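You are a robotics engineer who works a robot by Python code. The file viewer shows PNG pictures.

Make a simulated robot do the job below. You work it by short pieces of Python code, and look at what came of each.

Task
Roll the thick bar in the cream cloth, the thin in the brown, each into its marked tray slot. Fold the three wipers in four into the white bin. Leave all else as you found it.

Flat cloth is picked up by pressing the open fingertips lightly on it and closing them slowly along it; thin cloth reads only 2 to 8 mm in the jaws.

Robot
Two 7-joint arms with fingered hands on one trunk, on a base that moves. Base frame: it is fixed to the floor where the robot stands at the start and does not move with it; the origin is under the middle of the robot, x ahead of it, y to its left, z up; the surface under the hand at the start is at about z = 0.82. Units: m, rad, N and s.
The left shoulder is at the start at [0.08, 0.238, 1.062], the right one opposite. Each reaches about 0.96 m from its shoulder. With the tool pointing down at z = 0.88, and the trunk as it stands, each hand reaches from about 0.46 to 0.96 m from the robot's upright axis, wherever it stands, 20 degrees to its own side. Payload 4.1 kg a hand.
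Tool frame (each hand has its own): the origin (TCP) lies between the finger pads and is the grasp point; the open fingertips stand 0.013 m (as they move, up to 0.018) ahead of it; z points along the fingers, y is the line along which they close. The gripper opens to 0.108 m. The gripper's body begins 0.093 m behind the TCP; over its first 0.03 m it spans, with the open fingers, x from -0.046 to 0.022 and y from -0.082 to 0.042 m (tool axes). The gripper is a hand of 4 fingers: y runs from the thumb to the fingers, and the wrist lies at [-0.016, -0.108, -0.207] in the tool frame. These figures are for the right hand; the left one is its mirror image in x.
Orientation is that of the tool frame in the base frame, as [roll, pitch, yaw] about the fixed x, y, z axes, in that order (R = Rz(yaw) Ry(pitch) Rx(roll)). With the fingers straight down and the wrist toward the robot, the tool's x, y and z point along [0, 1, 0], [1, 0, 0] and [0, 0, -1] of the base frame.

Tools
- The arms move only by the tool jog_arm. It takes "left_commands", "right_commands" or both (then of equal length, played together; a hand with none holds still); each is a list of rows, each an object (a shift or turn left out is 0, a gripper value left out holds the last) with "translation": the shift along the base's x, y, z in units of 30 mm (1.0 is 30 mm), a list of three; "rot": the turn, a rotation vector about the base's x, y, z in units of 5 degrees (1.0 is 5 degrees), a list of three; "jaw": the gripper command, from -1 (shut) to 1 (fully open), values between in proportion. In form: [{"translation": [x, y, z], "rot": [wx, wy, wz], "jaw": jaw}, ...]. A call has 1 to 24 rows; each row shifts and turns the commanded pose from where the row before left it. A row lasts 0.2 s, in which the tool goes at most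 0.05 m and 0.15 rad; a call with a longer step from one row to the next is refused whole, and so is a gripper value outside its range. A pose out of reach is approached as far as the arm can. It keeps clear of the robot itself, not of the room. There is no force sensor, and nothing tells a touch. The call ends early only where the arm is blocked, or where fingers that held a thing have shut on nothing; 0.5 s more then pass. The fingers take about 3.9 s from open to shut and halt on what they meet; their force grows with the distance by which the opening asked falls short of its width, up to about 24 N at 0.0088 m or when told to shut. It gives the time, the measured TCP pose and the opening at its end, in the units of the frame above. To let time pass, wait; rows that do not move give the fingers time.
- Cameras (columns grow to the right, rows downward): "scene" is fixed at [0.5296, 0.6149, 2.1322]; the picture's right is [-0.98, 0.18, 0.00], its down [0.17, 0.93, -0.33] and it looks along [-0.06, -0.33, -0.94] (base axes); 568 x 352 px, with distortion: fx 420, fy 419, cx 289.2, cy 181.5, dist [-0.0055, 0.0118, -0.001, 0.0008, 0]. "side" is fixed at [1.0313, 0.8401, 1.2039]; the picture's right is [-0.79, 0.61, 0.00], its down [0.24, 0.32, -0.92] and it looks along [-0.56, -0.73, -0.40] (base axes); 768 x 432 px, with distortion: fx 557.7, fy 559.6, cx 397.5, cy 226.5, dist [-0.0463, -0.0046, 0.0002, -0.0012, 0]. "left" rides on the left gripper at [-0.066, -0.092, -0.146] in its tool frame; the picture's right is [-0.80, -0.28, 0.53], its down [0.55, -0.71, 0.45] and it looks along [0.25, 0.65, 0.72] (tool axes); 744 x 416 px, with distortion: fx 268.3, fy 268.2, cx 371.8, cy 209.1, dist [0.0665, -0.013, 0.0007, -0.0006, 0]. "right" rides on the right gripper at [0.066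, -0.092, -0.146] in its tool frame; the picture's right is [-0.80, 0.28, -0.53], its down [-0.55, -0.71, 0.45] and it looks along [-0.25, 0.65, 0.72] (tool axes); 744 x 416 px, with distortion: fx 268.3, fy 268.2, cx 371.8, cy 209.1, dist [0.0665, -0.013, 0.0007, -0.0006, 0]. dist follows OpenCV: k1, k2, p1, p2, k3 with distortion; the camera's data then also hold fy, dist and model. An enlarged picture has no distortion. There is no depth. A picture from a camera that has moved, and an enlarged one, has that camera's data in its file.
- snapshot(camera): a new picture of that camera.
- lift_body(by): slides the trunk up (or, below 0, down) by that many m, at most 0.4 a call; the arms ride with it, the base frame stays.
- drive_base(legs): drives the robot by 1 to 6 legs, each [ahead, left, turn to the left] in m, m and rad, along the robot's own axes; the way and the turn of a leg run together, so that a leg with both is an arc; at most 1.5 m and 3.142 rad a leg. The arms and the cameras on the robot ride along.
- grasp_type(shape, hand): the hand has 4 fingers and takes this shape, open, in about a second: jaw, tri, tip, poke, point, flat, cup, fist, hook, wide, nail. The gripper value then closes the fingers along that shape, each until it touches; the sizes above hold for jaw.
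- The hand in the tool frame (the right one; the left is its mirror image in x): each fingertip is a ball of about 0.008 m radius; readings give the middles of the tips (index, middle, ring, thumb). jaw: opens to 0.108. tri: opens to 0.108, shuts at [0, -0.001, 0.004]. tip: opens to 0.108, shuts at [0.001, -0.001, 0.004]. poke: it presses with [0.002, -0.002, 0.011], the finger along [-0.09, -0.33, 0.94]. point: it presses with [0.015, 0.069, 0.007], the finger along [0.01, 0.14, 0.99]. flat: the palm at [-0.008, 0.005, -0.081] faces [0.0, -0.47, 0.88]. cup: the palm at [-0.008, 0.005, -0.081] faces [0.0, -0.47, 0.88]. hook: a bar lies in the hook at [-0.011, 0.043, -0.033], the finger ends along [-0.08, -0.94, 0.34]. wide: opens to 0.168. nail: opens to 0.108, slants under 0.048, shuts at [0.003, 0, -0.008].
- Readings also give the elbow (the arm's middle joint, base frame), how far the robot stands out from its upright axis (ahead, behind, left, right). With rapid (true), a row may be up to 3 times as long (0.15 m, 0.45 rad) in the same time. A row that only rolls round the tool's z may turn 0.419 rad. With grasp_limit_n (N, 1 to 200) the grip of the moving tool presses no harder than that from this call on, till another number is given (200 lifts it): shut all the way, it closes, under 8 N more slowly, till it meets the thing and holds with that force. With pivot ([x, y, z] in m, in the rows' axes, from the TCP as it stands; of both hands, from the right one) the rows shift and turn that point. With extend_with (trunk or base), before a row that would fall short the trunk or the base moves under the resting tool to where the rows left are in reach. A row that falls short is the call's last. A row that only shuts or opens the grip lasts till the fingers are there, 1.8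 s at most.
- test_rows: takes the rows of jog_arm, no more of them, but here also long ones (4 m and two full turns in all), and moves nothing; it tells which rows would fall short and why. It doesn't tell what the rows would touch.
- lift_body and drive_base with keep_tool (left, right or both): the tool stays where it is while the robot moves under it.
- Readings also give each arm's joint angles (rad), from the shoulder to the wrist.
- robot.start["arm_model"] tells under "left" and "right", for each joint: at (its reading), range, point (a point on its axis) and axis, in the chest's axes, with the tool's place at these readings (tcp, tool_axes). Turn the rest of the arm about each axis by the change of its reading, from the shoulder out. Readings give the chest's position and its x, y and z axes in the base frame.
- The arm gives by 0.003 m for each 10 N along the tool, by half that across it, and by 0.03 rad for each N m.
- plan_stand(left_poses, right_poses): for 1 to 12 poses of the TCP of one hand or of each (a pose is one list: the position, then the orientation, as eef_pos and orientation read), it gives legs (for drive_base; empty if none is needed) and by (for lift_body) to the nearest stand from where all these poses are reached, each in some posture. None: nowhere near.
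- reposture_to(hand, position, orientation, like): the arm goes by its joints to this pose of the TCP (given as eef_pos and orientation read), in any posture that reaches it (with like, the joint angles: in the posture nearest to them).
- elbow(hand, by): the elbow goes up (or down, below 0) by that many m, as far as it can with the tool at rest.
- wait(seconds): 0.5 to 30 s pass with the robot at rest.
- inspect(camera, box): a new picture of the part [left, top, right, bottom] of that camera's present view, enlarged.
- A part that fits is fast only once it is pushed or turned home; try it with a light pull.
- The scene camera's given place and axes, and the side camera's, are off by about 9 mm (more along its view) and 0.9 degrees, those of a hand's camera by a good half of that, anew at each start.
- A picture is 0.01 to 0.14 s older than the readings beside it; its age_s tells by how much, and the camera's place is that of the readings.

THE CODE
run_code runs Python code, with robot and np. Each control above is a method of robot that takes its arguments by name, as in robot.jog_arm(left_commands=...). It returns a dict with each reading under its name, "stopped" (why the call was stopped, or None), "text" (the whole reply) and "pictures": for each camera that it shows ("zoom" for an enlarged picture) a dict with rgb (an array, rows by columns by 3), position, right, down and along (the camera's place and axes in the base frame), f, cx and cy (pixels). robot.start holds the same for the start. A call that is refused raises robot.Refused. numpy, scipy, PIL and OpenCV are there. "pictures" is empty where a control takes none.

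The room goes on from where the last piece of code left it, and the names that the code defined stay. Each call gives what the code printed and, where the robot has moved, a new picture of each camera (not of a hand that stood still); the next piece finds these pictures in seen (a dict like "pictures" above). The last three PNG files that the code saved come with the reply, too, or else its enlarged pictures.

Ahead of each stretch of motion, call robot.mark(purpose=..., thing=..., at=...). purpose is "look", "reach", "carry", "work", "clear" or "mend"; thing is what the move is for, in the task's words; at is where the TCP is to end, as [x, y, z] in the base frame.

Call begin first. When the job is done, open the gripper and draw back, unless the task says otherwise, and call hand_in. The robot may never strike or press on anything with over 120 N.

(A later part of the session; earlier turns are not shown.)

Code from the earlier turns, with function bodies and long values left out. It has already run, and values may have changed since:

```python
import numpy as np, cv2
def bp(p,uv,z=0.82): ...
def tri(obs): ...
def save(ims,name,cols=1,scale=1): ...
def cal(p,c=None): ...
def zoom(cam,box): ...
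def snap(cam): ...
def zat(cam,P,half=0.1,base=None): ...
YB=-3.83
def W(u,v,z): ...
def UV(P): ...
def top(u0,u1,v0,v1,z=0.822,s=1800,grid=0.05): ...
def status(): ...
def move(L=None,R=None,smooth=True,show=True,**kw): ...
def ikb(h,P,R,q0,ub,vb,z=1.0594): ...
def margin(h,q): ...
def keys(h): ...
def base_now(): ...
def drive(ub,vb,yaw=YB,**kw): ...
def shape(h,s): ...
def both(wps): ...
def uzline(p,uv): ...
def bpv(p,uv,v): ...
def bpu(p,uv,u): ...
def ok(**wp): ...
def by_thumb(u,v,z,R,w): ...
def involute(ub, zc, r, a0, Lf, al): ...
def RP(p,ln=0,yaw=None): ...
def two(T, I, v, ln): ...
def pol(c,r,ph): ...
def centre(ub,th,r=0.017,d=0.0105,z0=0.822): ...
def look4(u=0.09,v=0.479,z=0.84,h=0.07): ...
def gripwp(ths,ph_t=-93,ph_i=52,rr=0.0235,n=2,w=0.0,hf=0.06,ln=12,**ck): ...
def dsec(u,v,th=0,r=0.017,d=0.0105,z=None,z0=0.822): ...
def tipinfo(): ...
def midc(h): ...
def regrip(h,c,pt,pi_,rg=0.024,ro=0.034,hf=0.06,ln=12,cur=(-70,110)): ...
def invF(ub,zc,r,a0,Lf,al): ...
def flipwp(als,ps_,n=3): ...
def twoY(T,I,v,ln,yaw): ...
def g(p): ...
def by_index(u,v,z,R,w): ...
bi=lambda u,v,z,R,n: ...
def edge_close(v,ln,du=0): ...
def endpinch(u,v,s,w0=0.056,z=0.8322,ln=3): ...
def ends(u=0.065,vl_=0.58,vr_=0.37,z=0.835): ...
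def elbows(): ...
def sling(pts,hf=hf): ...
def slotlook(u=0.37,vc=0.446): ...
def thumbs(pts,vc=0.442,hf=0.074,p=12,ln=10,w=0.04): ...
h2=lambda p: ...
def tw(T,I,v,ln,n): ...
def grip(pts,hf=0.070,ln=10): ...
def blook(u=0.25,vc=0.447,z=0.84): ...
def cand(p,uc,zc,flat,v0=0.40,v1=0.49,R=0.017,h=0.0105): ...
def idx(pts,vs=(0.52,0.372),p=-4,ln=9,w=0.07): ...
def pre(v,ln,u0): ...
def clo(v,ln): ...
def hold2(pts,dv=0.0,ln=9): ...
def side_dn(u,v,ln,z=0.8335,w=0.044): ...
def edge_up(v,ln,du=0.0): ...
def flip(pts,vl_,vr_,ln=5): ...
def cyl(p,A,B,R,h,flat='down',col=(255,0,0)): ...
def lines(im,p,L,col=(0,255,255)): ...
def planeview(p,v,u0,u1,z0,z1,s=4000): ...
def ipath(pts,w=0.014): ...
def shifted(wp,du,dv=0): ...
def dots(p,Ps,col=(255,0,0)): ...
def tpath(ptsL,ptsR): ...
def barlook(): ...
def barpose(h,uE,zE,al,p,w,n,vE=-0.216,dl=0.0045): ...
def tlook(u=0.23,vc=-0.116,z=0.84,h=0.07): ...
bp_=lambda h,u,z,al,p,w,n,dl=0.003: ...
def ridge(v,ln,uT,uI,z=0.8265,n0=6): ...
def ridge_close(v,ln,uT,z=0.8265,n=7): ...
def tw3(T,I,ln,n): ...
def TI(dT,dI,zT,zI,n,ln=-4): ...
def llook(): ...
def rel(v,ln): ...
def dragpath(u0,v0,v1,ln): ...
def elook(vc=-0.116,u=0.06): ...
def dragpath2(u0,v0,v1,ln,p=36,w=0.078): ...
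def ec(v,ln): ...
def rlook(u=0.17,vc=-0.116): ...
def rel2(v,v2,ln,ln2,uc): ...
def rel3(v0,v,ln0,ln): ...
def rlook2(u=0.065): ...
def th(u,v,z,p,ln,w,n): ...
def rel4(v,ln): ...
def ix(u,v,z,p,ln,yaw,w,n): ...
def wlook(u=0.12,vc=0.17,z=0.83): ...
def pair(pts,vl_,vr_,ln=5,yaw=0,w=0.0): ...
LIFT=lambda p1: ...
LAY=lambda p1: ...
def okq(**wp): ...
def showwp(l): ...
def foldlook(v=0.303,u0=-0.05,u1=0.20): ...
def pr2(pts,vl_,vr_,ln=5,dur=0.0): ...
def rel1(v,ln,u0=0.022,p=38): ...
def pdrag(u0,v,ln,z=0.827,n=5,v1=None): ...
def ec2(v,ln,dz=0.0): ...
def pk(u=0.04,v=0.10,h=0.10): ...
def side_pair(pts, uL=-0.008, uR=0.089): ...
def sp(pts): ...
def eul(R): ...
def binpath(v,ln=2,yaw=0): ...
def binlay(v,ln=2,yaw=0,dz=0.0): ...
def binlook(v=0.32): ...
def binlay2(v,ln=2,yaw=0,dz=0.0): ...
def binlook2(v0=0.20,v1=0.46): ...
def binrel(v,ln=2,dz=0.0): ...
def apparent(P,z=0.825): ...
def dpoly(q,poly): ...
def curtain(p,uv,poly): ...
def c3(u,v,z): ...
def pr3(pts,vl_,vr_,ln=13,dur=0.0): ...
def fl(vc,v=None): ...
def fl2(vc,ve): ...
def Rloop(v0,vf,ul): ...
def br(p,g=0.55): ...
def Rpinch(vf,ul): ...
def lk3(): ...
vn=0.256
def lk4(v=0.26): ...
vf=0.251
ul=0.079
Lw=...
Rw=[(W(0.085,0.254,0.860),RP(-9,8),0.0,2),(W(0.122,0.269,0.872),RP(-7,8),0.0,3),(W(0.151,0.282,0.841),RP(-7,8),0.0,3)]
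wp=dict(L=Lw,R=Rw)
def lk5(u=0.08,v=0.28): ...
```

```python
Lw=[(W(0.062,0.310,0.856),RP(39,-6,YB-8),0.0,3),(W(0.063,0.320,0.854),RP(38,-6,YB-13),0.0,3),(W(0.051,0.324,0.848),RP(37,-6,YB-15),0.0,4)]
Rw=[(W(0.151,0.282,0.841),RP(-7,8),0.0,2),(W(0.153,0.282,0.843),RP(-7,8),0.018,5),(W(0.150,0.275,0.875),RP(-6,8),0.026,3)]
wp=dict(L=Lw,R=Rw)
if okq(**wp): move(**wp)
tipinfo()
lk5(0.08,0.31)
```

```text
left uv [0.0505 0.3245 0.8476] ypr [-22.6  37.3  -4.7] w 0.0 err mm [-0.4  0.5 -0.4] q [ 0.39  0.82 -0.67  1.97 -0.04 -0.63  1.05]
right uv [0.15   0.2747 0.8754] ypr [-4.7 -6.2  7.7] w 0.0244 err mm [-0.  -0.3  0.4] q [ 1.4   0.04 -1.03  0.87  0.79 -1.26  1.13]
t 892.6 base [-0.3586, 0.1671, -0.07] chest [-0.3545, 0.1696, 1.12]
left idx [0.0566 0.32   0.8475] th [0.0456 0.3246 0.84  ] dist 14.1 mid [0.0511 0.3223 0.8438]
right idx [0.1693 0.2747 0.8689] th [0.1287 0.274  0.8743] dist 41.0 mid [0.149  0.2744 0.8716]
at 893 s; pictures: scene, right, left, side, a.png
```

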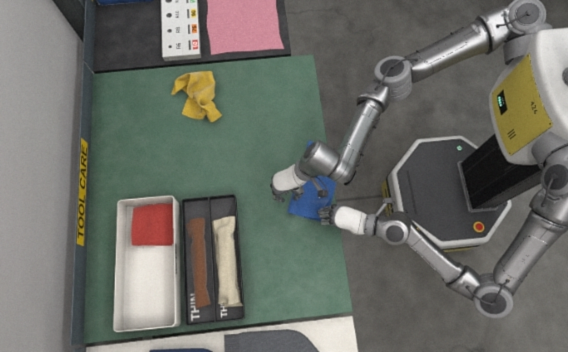

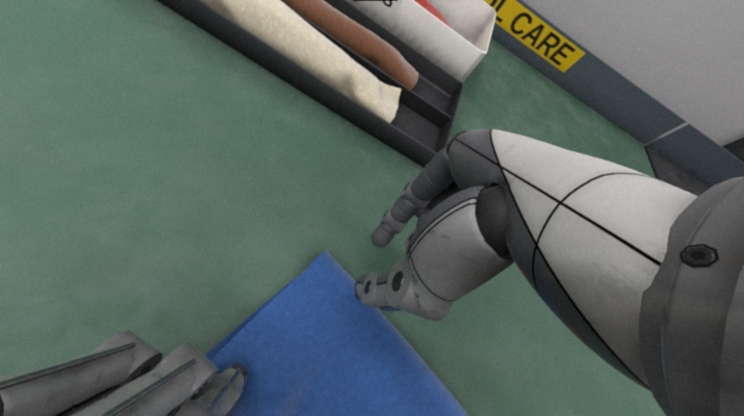

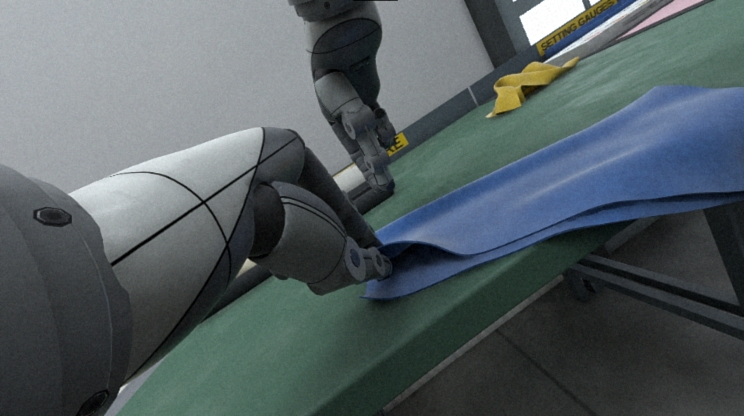

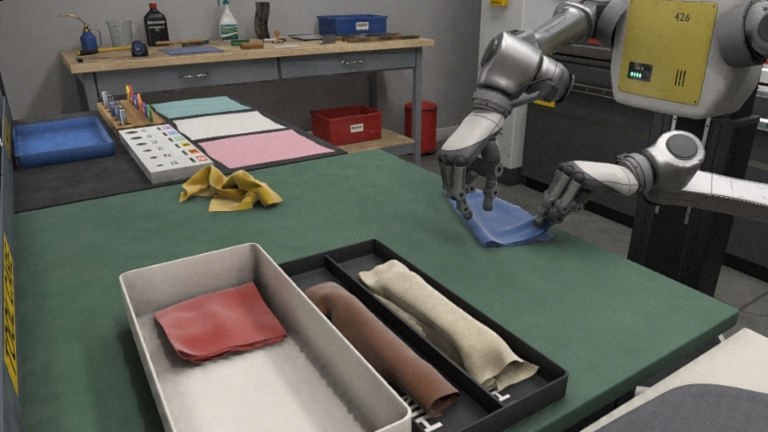

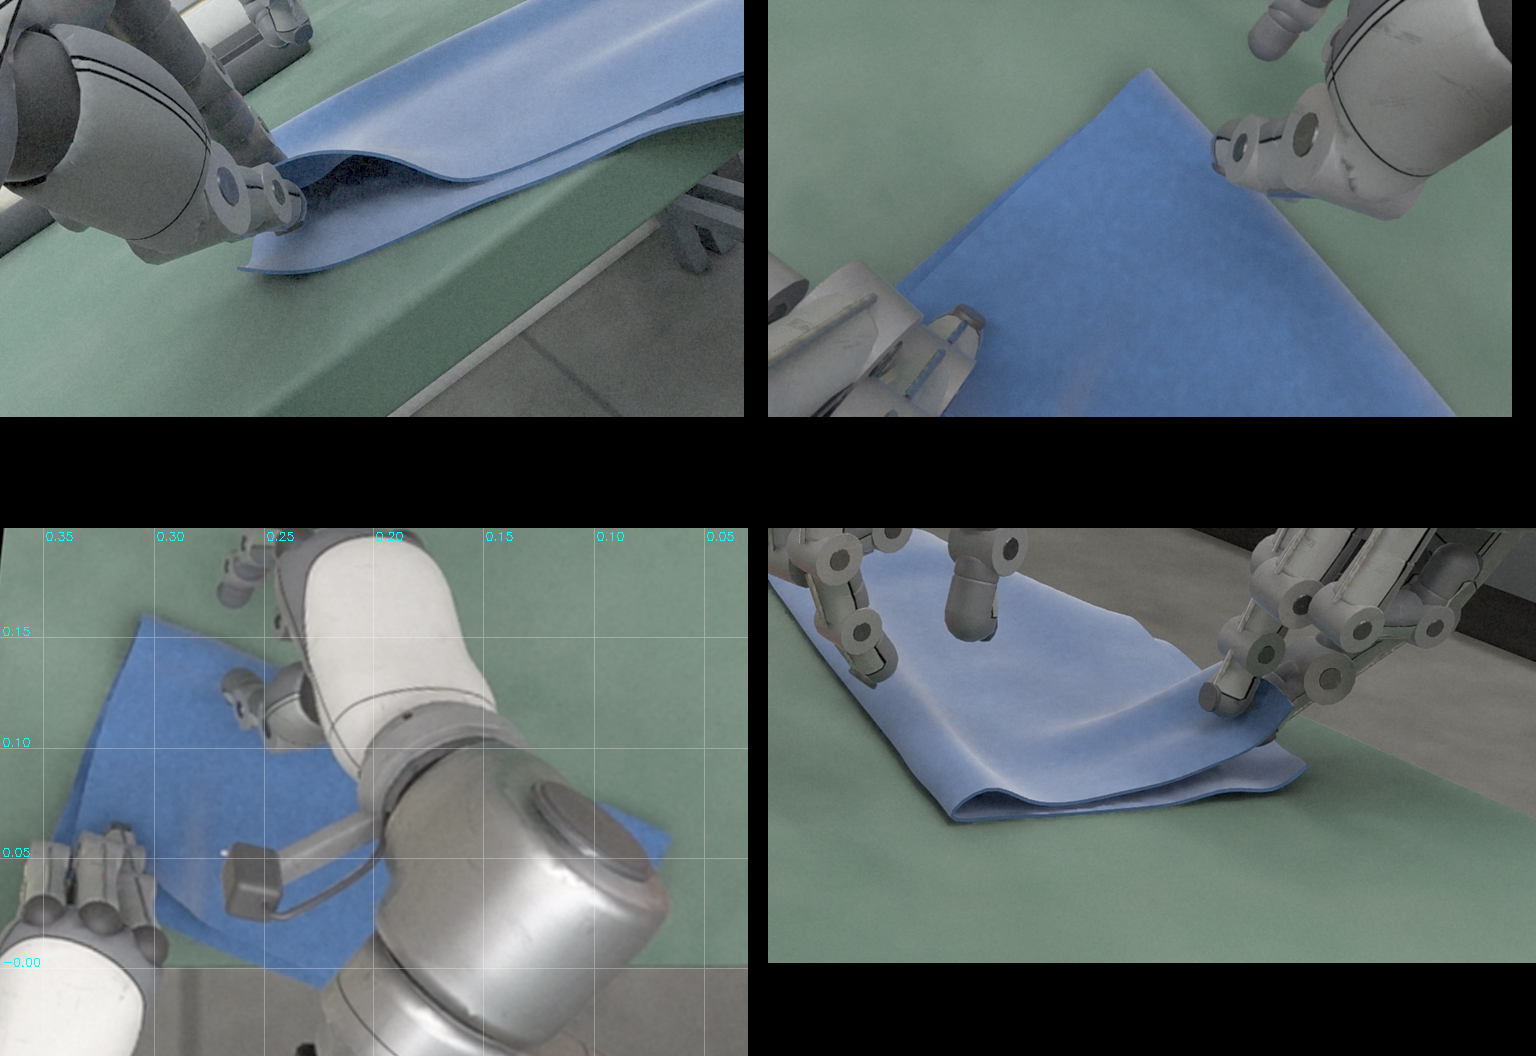

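```python
Rl=RP(36,-6,YB-15)
def thw(u,v,z,R,w,n): return (by_thumb(u,v,z,R,w),R,w,n)
Lw=[(W(0.047,0.327,0.848),RP(37,-6,YB-15),0.0,2),thw(0.039,0.329,0.840,Rl,0.012,4),thw(0.012,0.336,0.840,Rl,0.035,4),thw(-0.018,0.340,0.836,RP(33,-6,YB-10),0.062,5),ix(0.056,0.322,0.850,31,-6,-5,0.092,6)]
if okq(L=Lw):
    robot.mark(purpose='mend',thing='blue wiper',at=[float(x) for x in Lw[-1][0]])
    move(L=Lw)
tipinfo()
lk5(0.08,0.31)
```

```text
left uv [0.0064 0.3266 0.8245] ypr [-11.9  31.   -5.5] w 0.0876 err mm [-1.3  0.  -0.5] q [ 0.34  0.78 -0.7   2.1  -0.13 -0.95  1.14]
right uv [0.15   0.2748 0.8751] ypr [-4.7 -6.2  7.7] w 0.0244 err mm [-0.  -0.2  0.1] q [ 1.4   0.04 -1.03  0.87  0.79 -1.26  1.13]
t 897.3 base [-0.3586, 0.1671, -0.07] chest [-0.3546, 0.1696, 1.1188]
left idx [0.0516 0.3217 0.8454] th [-0.0337  0.3351  0.7959] dist 99.5 mid [0.009  0.3284 0.8207]
right idx [0.1693 0.2748 0.8686] th [0.1287 0.2741 0.874 ] dist 41.0 mid [0.149  0.2744 0.8713]
at 897 s; pictures: scene, left, side, a.png
```

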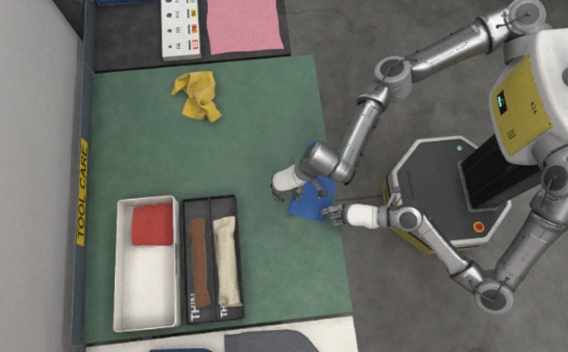

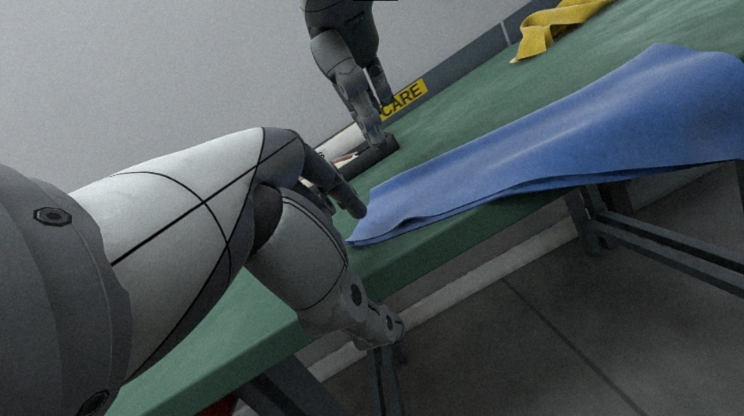

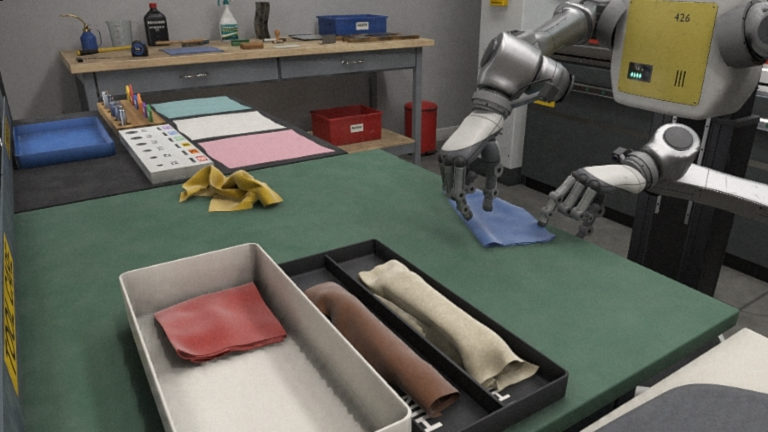

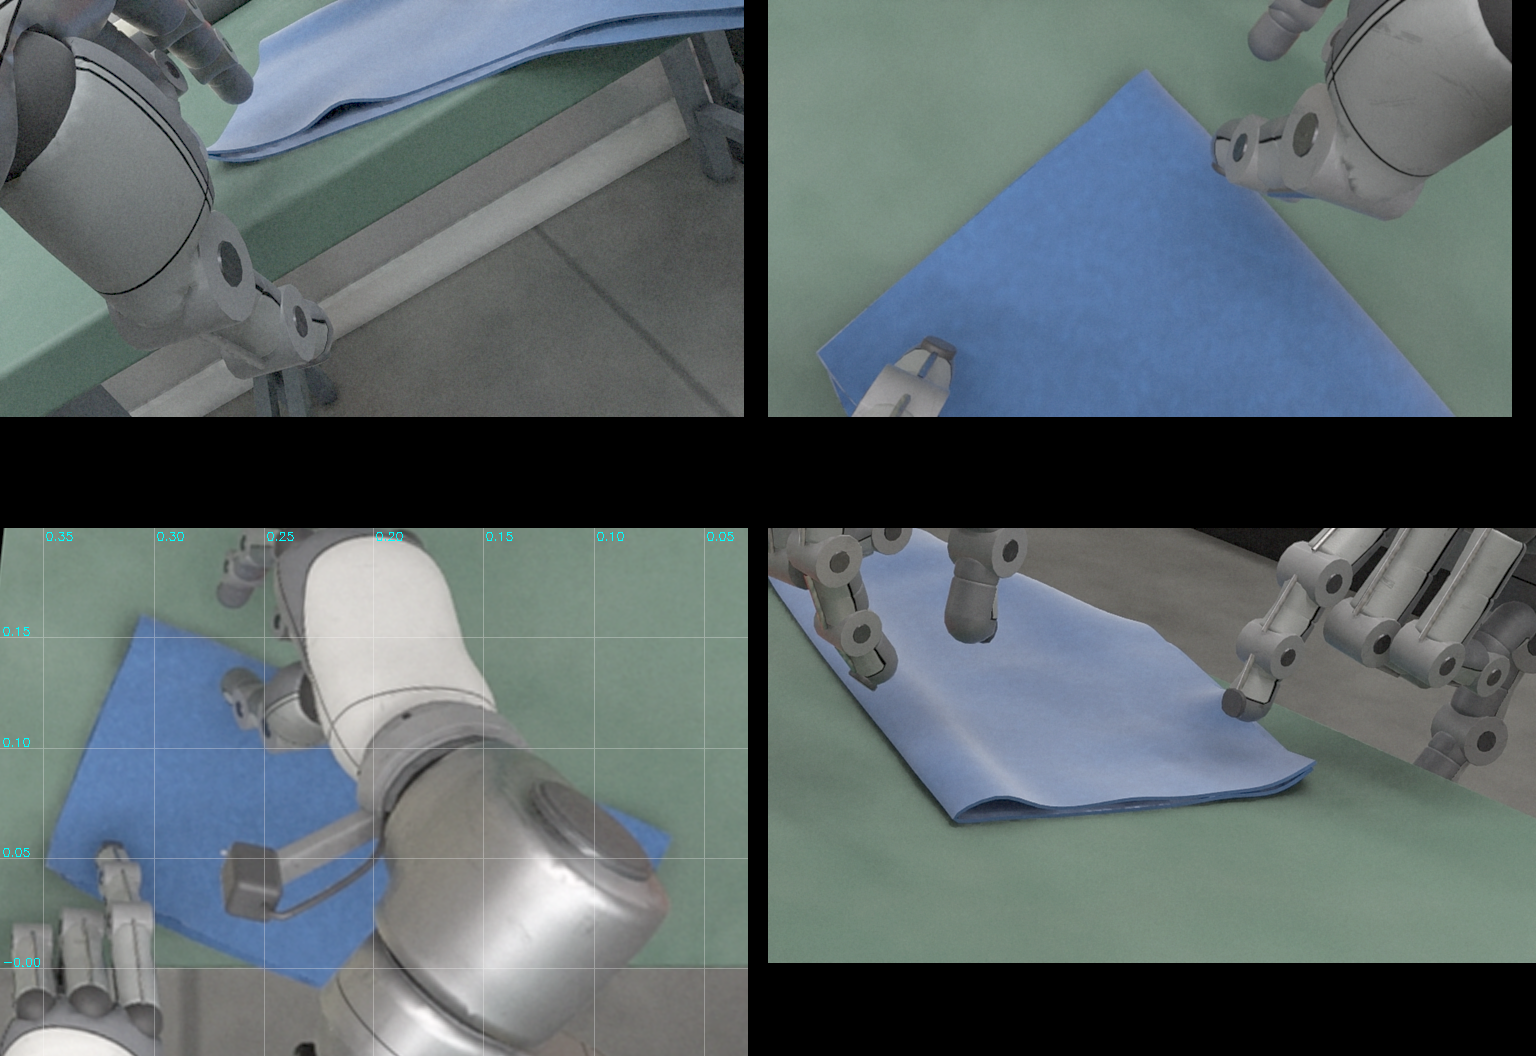

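```python
vn=0.326
Lw=[ix(0.056,0.321,0.827,31,-6,-5,0.095,3),ix(0.030,0.324,0.827,35,-6,-3,0.090,4),ix(0.006,vn,0.827,38,-6,0,0.08,4),ix(-0.002,vn,0.828,42,-6,0,0.076,2)]
Rw=[(None,None,0.026,3),ix(0.118,0.295,0.868,-6,8,0,0.026,10)]
if okq(L=Lw,R=Rw):
    robot.mark(purpose='reach',thing='blue wiper',at=[float(x) for x in W(-0.008,vn,0.829)])
    move(L=Lw,R=Rw)
tipinfo()
lk5(0.04,0.32)
```

```text
left uv [-0.0402  0.3272  0.7997] ypr [-7.7 42.4 -4.8] w 0.0759 err mm [-1.2  1.   0.2] q [ 0.08  0.61 -0.64  2.08 -0.62 -0.8   1.26]
right uv [0.0972 0.2951 0.8741] ypr [-4.7 -6.2  7.7] w 0.0244 err mm [0.3 0.5 0.3] q [ 1.34  0.08 -1.05  1.13  0.73 -1.39  1.29]
t 901.2 base [-0.3586, 0.1671, -0.07] chest [-0.3555, 0.1696, 1.119]
left idx [-0.0024  0.3272  0.8282] th [-0.0721  0.3321  0.7659] dist 93.6 mid [-0.0372  0.3296  0.797 ]
right idx [0.1165 0.295  0.8676] th [0.076  0.2943 0.873 ] dist 40.9 mid [0.0962 0.2946 0.8703]
at 903 s; pictures: scene, right, left, side, a.png
```

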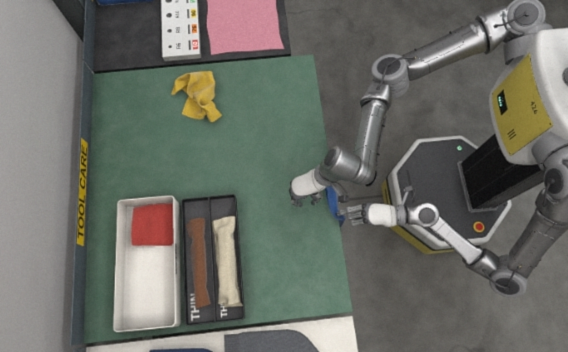

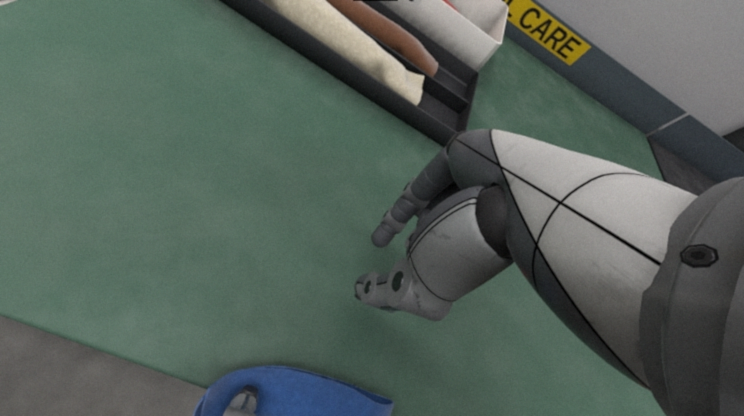

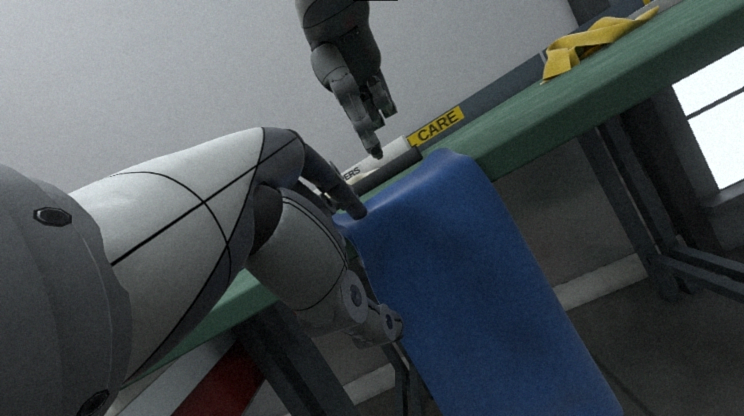

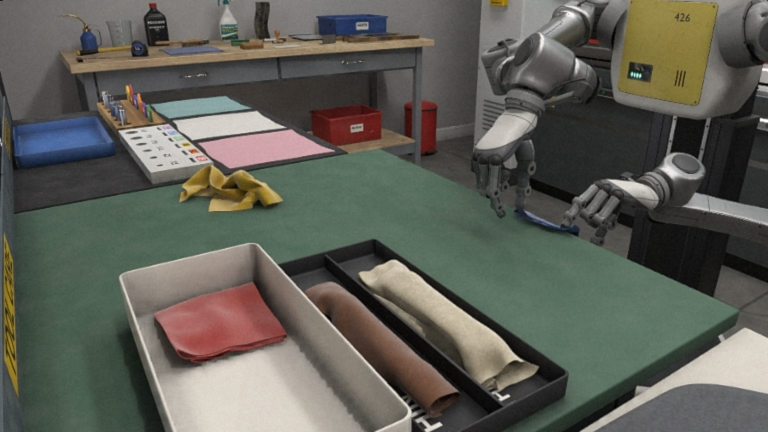

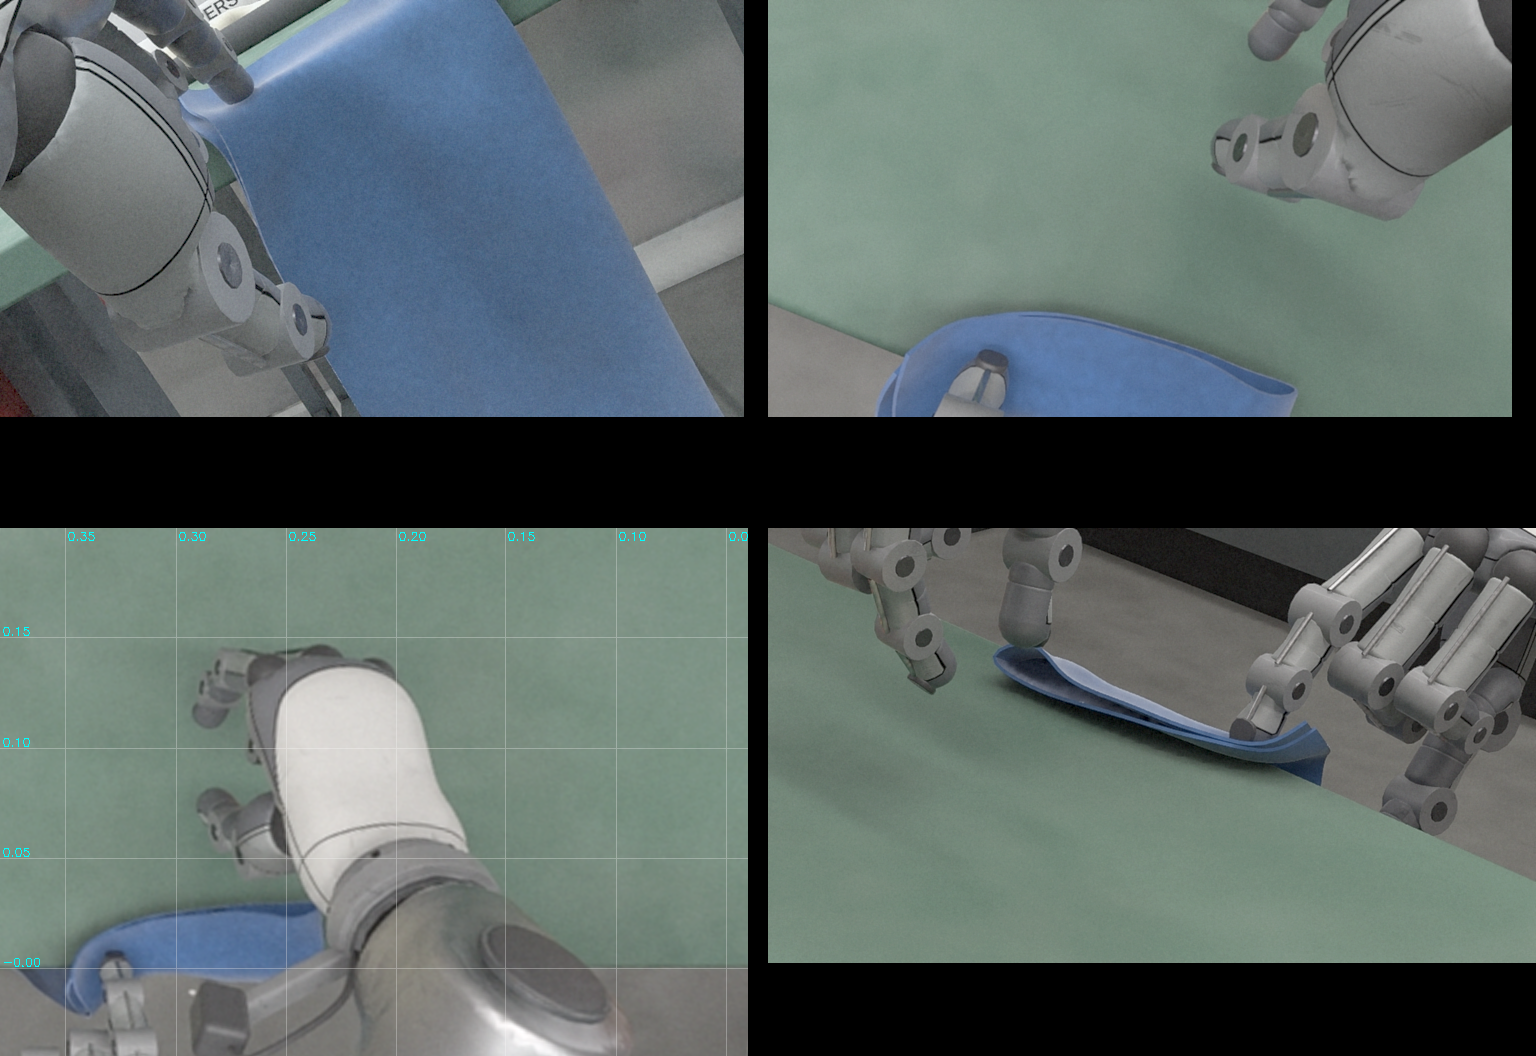

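```python
zs=zat('side',W(0.01,0.28,0.83),0.06); zr=zoom('right',[180,330,420,416]); zl=zoom('left',[310,120,520,260]); pl=snap('left')
a=top(-0.06,0.08,0.19,0.40,0.83,4000,0.02)
save([br(zs,0.7),br(zr,0.7),br(zl,0.6),br({'rgb':a},0.7)],'a.png',2)
```

```text
at 903 s; pictures: a.png
```

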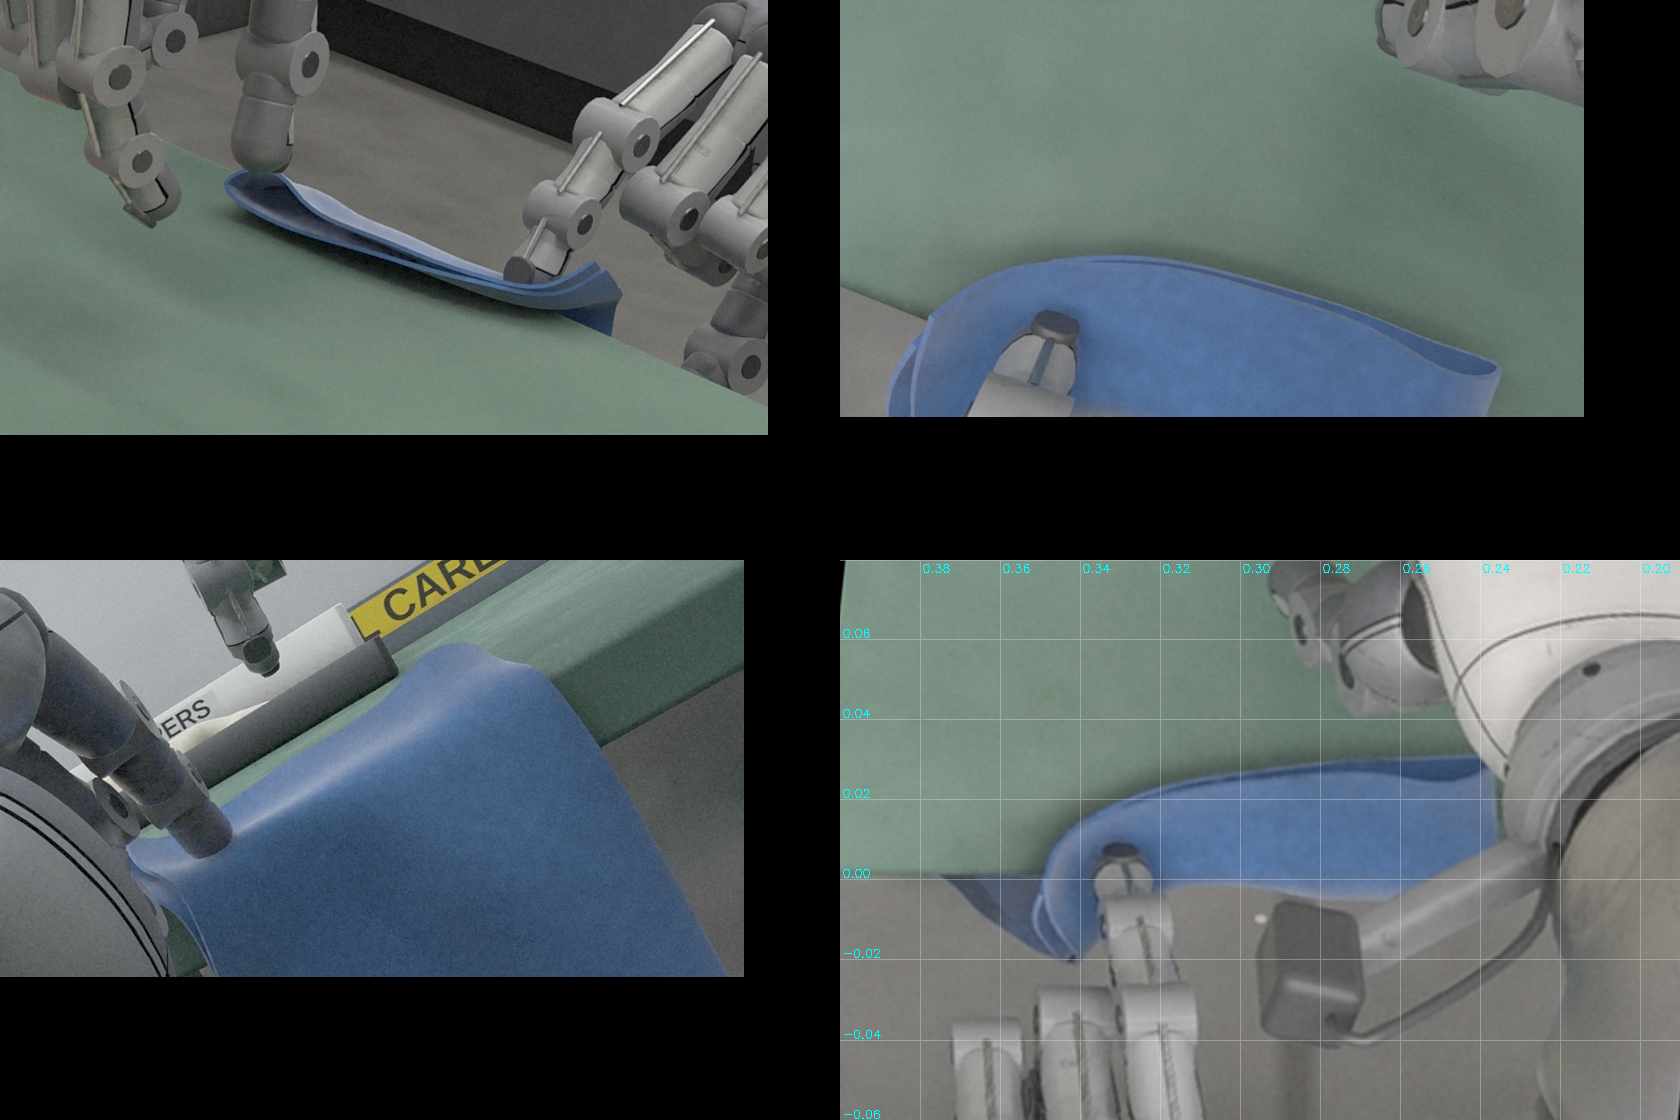

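```python
P,e=tri([(cal(zs),(226,185)),(cal(zr),(659,370))]); print('apex',np.round(UV(P),4),np.round(e,4))
def curtain2(p,uv,poly,zp):
    res=[]
    for z in np.arange(0.820,0.87,0.0005):
        P=np.array(bp(cal(p),uv,z)).reshape(-1)[:3]; res.append((dpoly(apparent(P,zp),poly),z,UV(P)))
    d,z,P=min(res,key=lambda r:r[0]); return np.round(P,4),round(d,4)
polyL=[(0.030,0.23),(0.030,0.24),(0.030,0.27),(0.027,0.30),(0.022,0.32),(0.014,0.338)]
for uv in [(232,197),(270,220),(330,247),(400,268),(470,288)]: print('lower',uv,curtain2(zs,uv,polyL,0.83))
polyT=[(0.028,0.238),(0.0255,0.25),(0.026,0.262),(0.028,0.275),(0.026,0.30),(0.021,0.32)]
for uv in [(285,180),(305,205),(340,228),(400,254)]: print('top',uv,curtain2(zs,uv,polyT,0.83))
P,e=tri([(cal(zs),(595,263)),(cal(zr),(932-840,317))]); print('corner',np.round(UV(P),4),np.round(e,4))
```

```text
apex [0.0286 0.2347 0.8302] [0.001 0.001]
lower (232, 197) (array([0.0301, 0.2403, 0.828 ]), np.float64(0.0003))
lower (270, 220) (array([0.0297, 0.256 , 0.826 ]), np.float64(0.0003))
lower (330, 247) (array([0.0279, 0.2786, 0.825 ]), np.float64(0.0004))
lower (400, 268) (array([0.0258, 0.3036, 0.827 ]), np.float64(0.0004))
lower (470, 288) (array([0.0198, 0.3243, 0.827 ]), np.float64(0.0005))
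top (285, 180) (array([0.0274, 0.2582, 0.839 ]), np.float64(0.0004))
top (305, 205) (array([0.0273, 0.2668, 0.834 ]), np.float64(0.0001))
top (340, 228) (array([0.0278, 0.2815, 0.832 ]), np.float64(0.0))
top (400, 254) (array([0.0256, 0.3028, 0.831 ]), np.float64(0.0001))
corner [4.000e-04 3.485e-01 8.390e-01] [0.0012 0.0012]
at 903 s; pictures: none, as the robot has not moved
```

```python
vh=0.275
Rw=[ix(0.060,0.272,0.872,-4,18,0,0.05,5),ix(0.010,vh,0.856,-4,24,0,0.076,5),ix(0.009,vh,0.8262,-4,24,0,0.076,4)]
Rd=[ix(0.10,vh,0.8262,-5,22,0,0.076,5),ix(0.216,vh,0.8262,-5,20,0,0.076,5)]
print(ok(R=Rw+Rd))
showwp(Rw)
```

```text
every row is in reach
right fingertips at the last pose, as now bent (base frame): [[0.478, 0.261, 0.828], [0.456, 0.234, 0.878], [0.451, 0.216, 0.881], [0.437, 0.263, 0.832]]
True
[0.0268 0.2709 0.8778] [-5.1 -4.2 18. ] 0.05 5
[-0.0362  0.2735  0.8625] [-5.6 -4.4 23.9] 0.076 5
[-0.0372  0.2735  0.8327] [-5.6 -4.4 23.9] 0.076 4
at 903 s; pictures: scene, side
```

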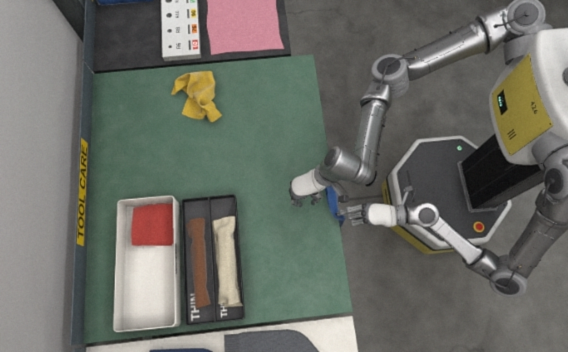

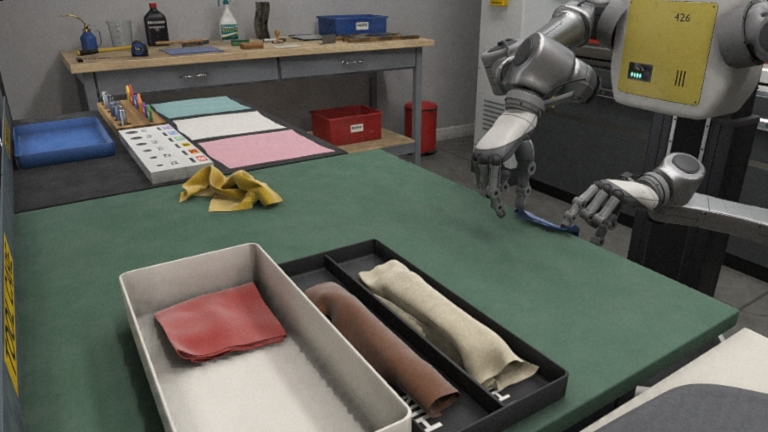

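```python
Rw=[ix(0.062,0.272,0.872,-5,18,0,0.052,5),ix(0.012,vh,0.858,-5.5,24,0,0.082,6),ix(0.010,vh,0.850,-5.5,24,0,0.09,2),ix(0.010,vh,0.8262,-5.5,24,0,0.09,4)]
if okq(R=Rw):
    robot.mark(purpose='mend',thing='blue wiper',at=[float(x) for x in Rw[-1][0]])
    move(R=Rw)
tipinfo()
zs=zat('side',W(0.01,0.28,0.83),0.06); zl=zoom('left',[310,100,560,280])
save([br(zs,0.7),br(zl,0.6)],'a.png',2)
```

```text
left uv [-0.0401  0.3267  0.8008] ypr [-7.7 42.5 -4.8] w 0.077 err mm [-1.1  0.4  1.3] q [ 0.08  0.61 -0.63  2.07 -0.62 -0.8   1.26]
right uv [-0.0426  0.2733  0.8376] ypr [-6.1 -5.5 24.1] w 0.0935 err mm [ 0.3 -0.3  3. ] q [ 0.95  0.26 -1.04  1.84  0.45 -1.47  1.63]
t 906.6 base [-0.3586, 0.1671, -0.07] chest [-0.3568, 0.1687, 1.1199]
left idx [-0.0046  0.3263  0.8279] th [-0.0719  0.3315  0.7669] dist 91.0 mid [-0.0383  0.3289  0.7974]
right idx [0.0098 0.2752 0.8284] th [-0.0964  0.2696  0.8371] dist 106.7 mid [-0.0433  0.2724  0.8328]
at 907 s; pictures: scene, right, side, a.png
```

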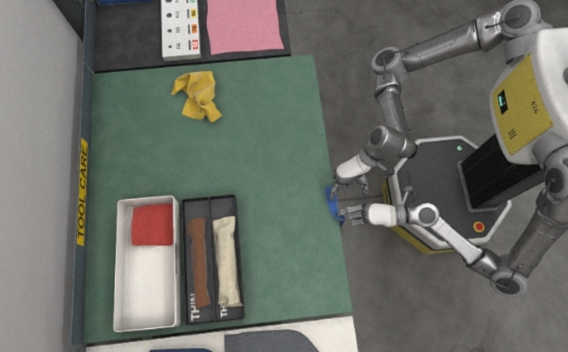

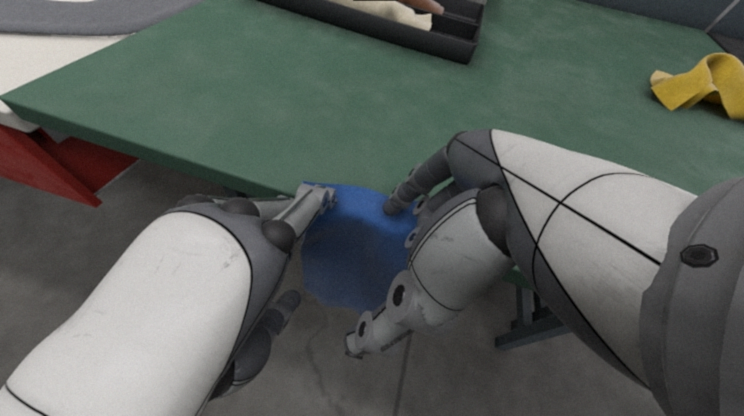

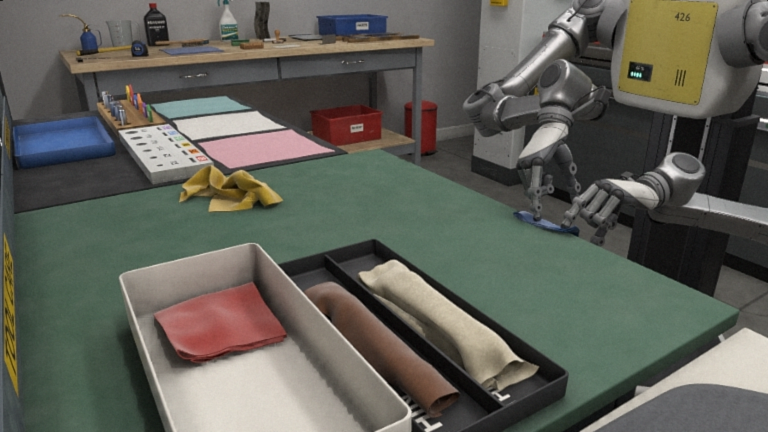

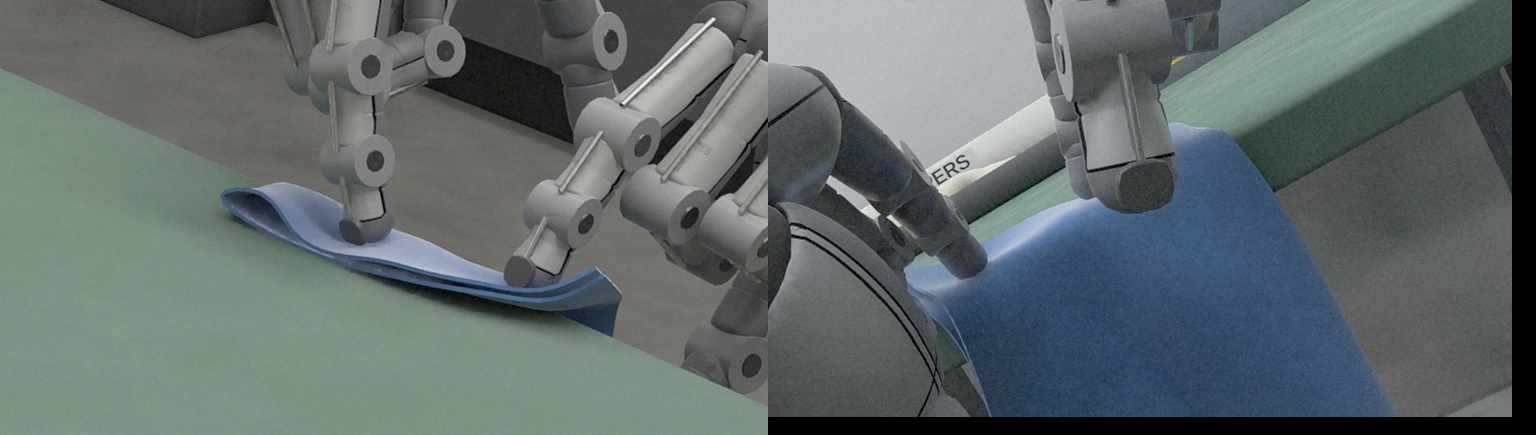

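```python
Lw=[ix(0.006,0.326,0.8268,41,-6,0,0.076,2),ix(0.028,0.326,0.8265,38,-6,0,0.076,3)]
Rw=[ix(0.018,vh,0.8262,-5.5,24,0,0.09,2),ix(0.040,vh,0.8262,-5.5,24,0,0.09,3)]
if okq(L=Lw,R=Rw): move(L=Lw,R=Rw)
tipinfo()
zs=zat('side',W(0.03,0.28,0.83),0.07); a=top(-0.06,0.10,0.19,0.40,0.825,3000,0.02)
save([br(zs,0.7),br({'rgb':a},0.7)],'a.png',2)
```

```text
left uv [-0.0124  0.3268  0.8024] ypr [-7.6 38.9 -4.8] w 0.0757 err mm [-1.5  0.5  1.7] q [ 0.18  0.64 -0.66  2.04 -0.48 -0.87  1.22]
right uv [-0.0126  0.2738  0.8374] ypr [-6.  -5.4 24.1] w 0.0915 err mm [0.3 0.2 2.8] q [ 0.98  0.26 -1.03  1.74  0.49 -1.4   1.59]
t 908.1 base [-0.3586, 0.1671, -0.07] chest [-0.3568, 0.1687, 1.1192]
left idx [0.0266 0.3258 0.8281] th [-0.0462  0.3319  0.7706] dist 93.0 mid [-0.0098  0.3288  0.7994]
right idx [0.0398 0.2761 0.8291] th [-0.0664  0.27    0.8368] dist 106.7 mid [-0.0133  0.273   0.833 ]
at 910 s; pictures: scene, right, left, side, a.png
```

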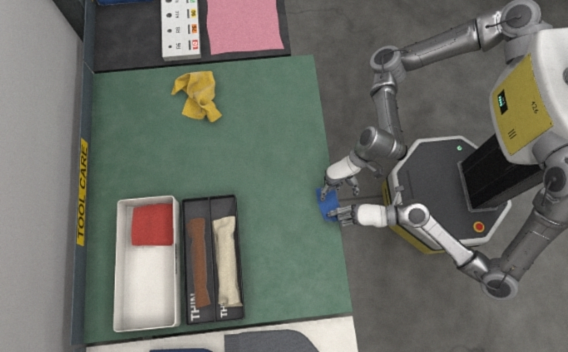

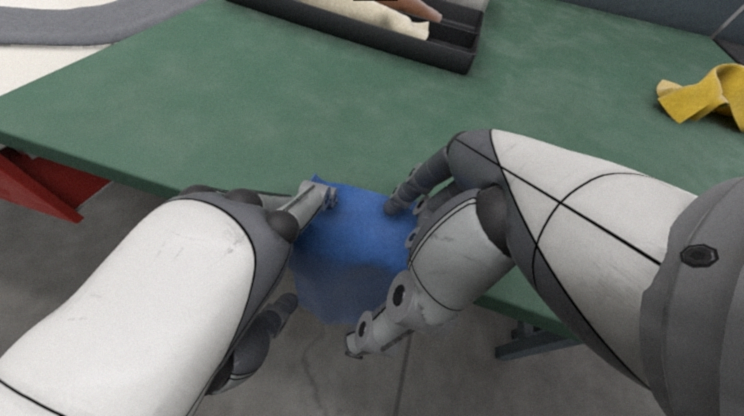

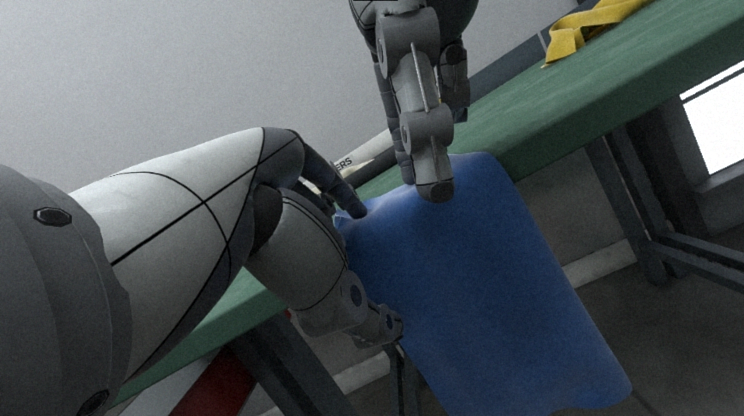

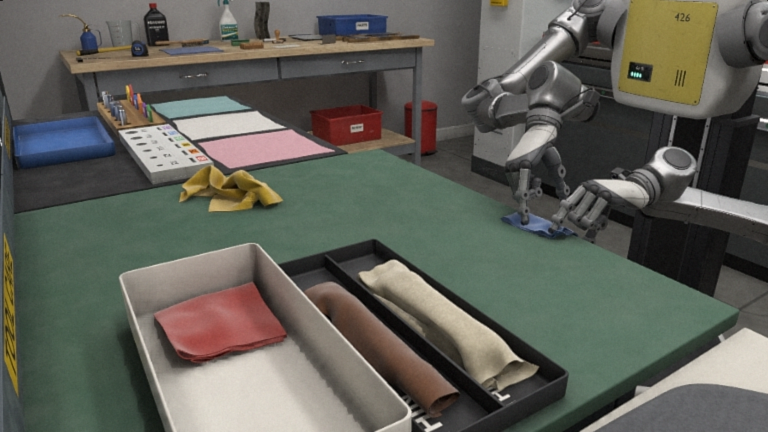

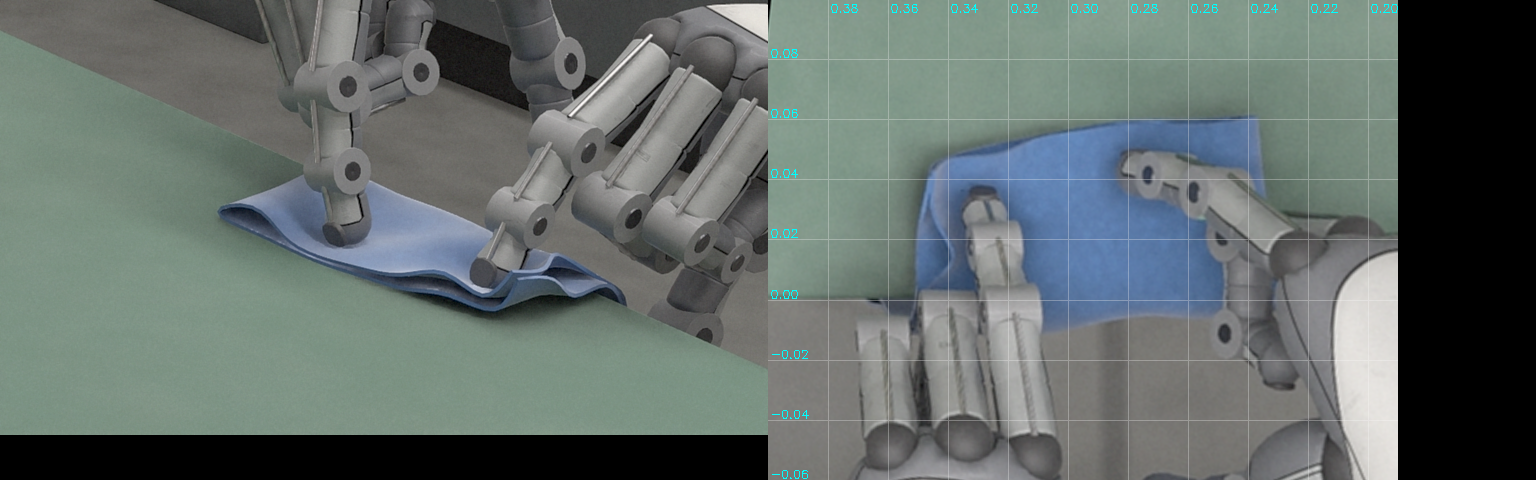

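```python
Lw=[ix(0.024,0.328,0.845,38,-6,0,0.076,2),ix(0.0,0.335,0.862,40,-6,0,0.076,4),(None,None,0.076,6),ix(-0.002,0.30,0.855,42,-6,0,0.076,5)]
Rw=[(None,None,0.09,2),ix(0.11,vh+0.002,0.8260,-5.5,23,0,0.09,7),ix(0.195,vh+0.003,0.8258,-5.5,21,0,0.09,8)]
if okq(L=Lw,R=Rw): move(L=Lw,R=Rw)
tipinfo()
def lk6(v=0.29):
    zs=zat('side',W(0.09,v,0.83),0.11); a=top(-0.06,0.26,v-0.13,v+0.13,0.825,2200,0.05); zl=zoom('left',[280,130,560,340])
    save([br(zs,0.7),br({'rgb':a},0.7),br(zl,0.6)],'a.png',2)
lk6()
```

```text
left uv [-0.04    0.3012  0.8264] ypr [-7.7 42.  -4.8] w 0.0783 err mm [-1.   0.9 -0.1] q [ 0.16  0.6  -0.69  2.14 -0.57 -0.94  1.2 ]
right uv [0.1431 0.2766 0.8378] ypr [-5.9 -5.2 21.1] w 0.0933 err mm [ 1.1 -0.2  3.5] q [ 1.23  0.13 -1.    1.06  0.72 -1.09  1.27]
t 913.9 base [-0.3586, 0.1671, -0.07] chest [-0.3562, 0.1691, 1.1183]
left idx [-0.0038  0.3012  0.8528] th [-0.0721  0.3061  0.7928] dist 91.0 mid [-0.038   0.3036  0.8228]
right idx [0.195  0.2784 0.8282] th [0.0894 0.2728 0.8374] dist 106.1 mid [0.1422 0.2756 0.8328]
at 914 s; pictures: scene, right, left, side, a.png
```

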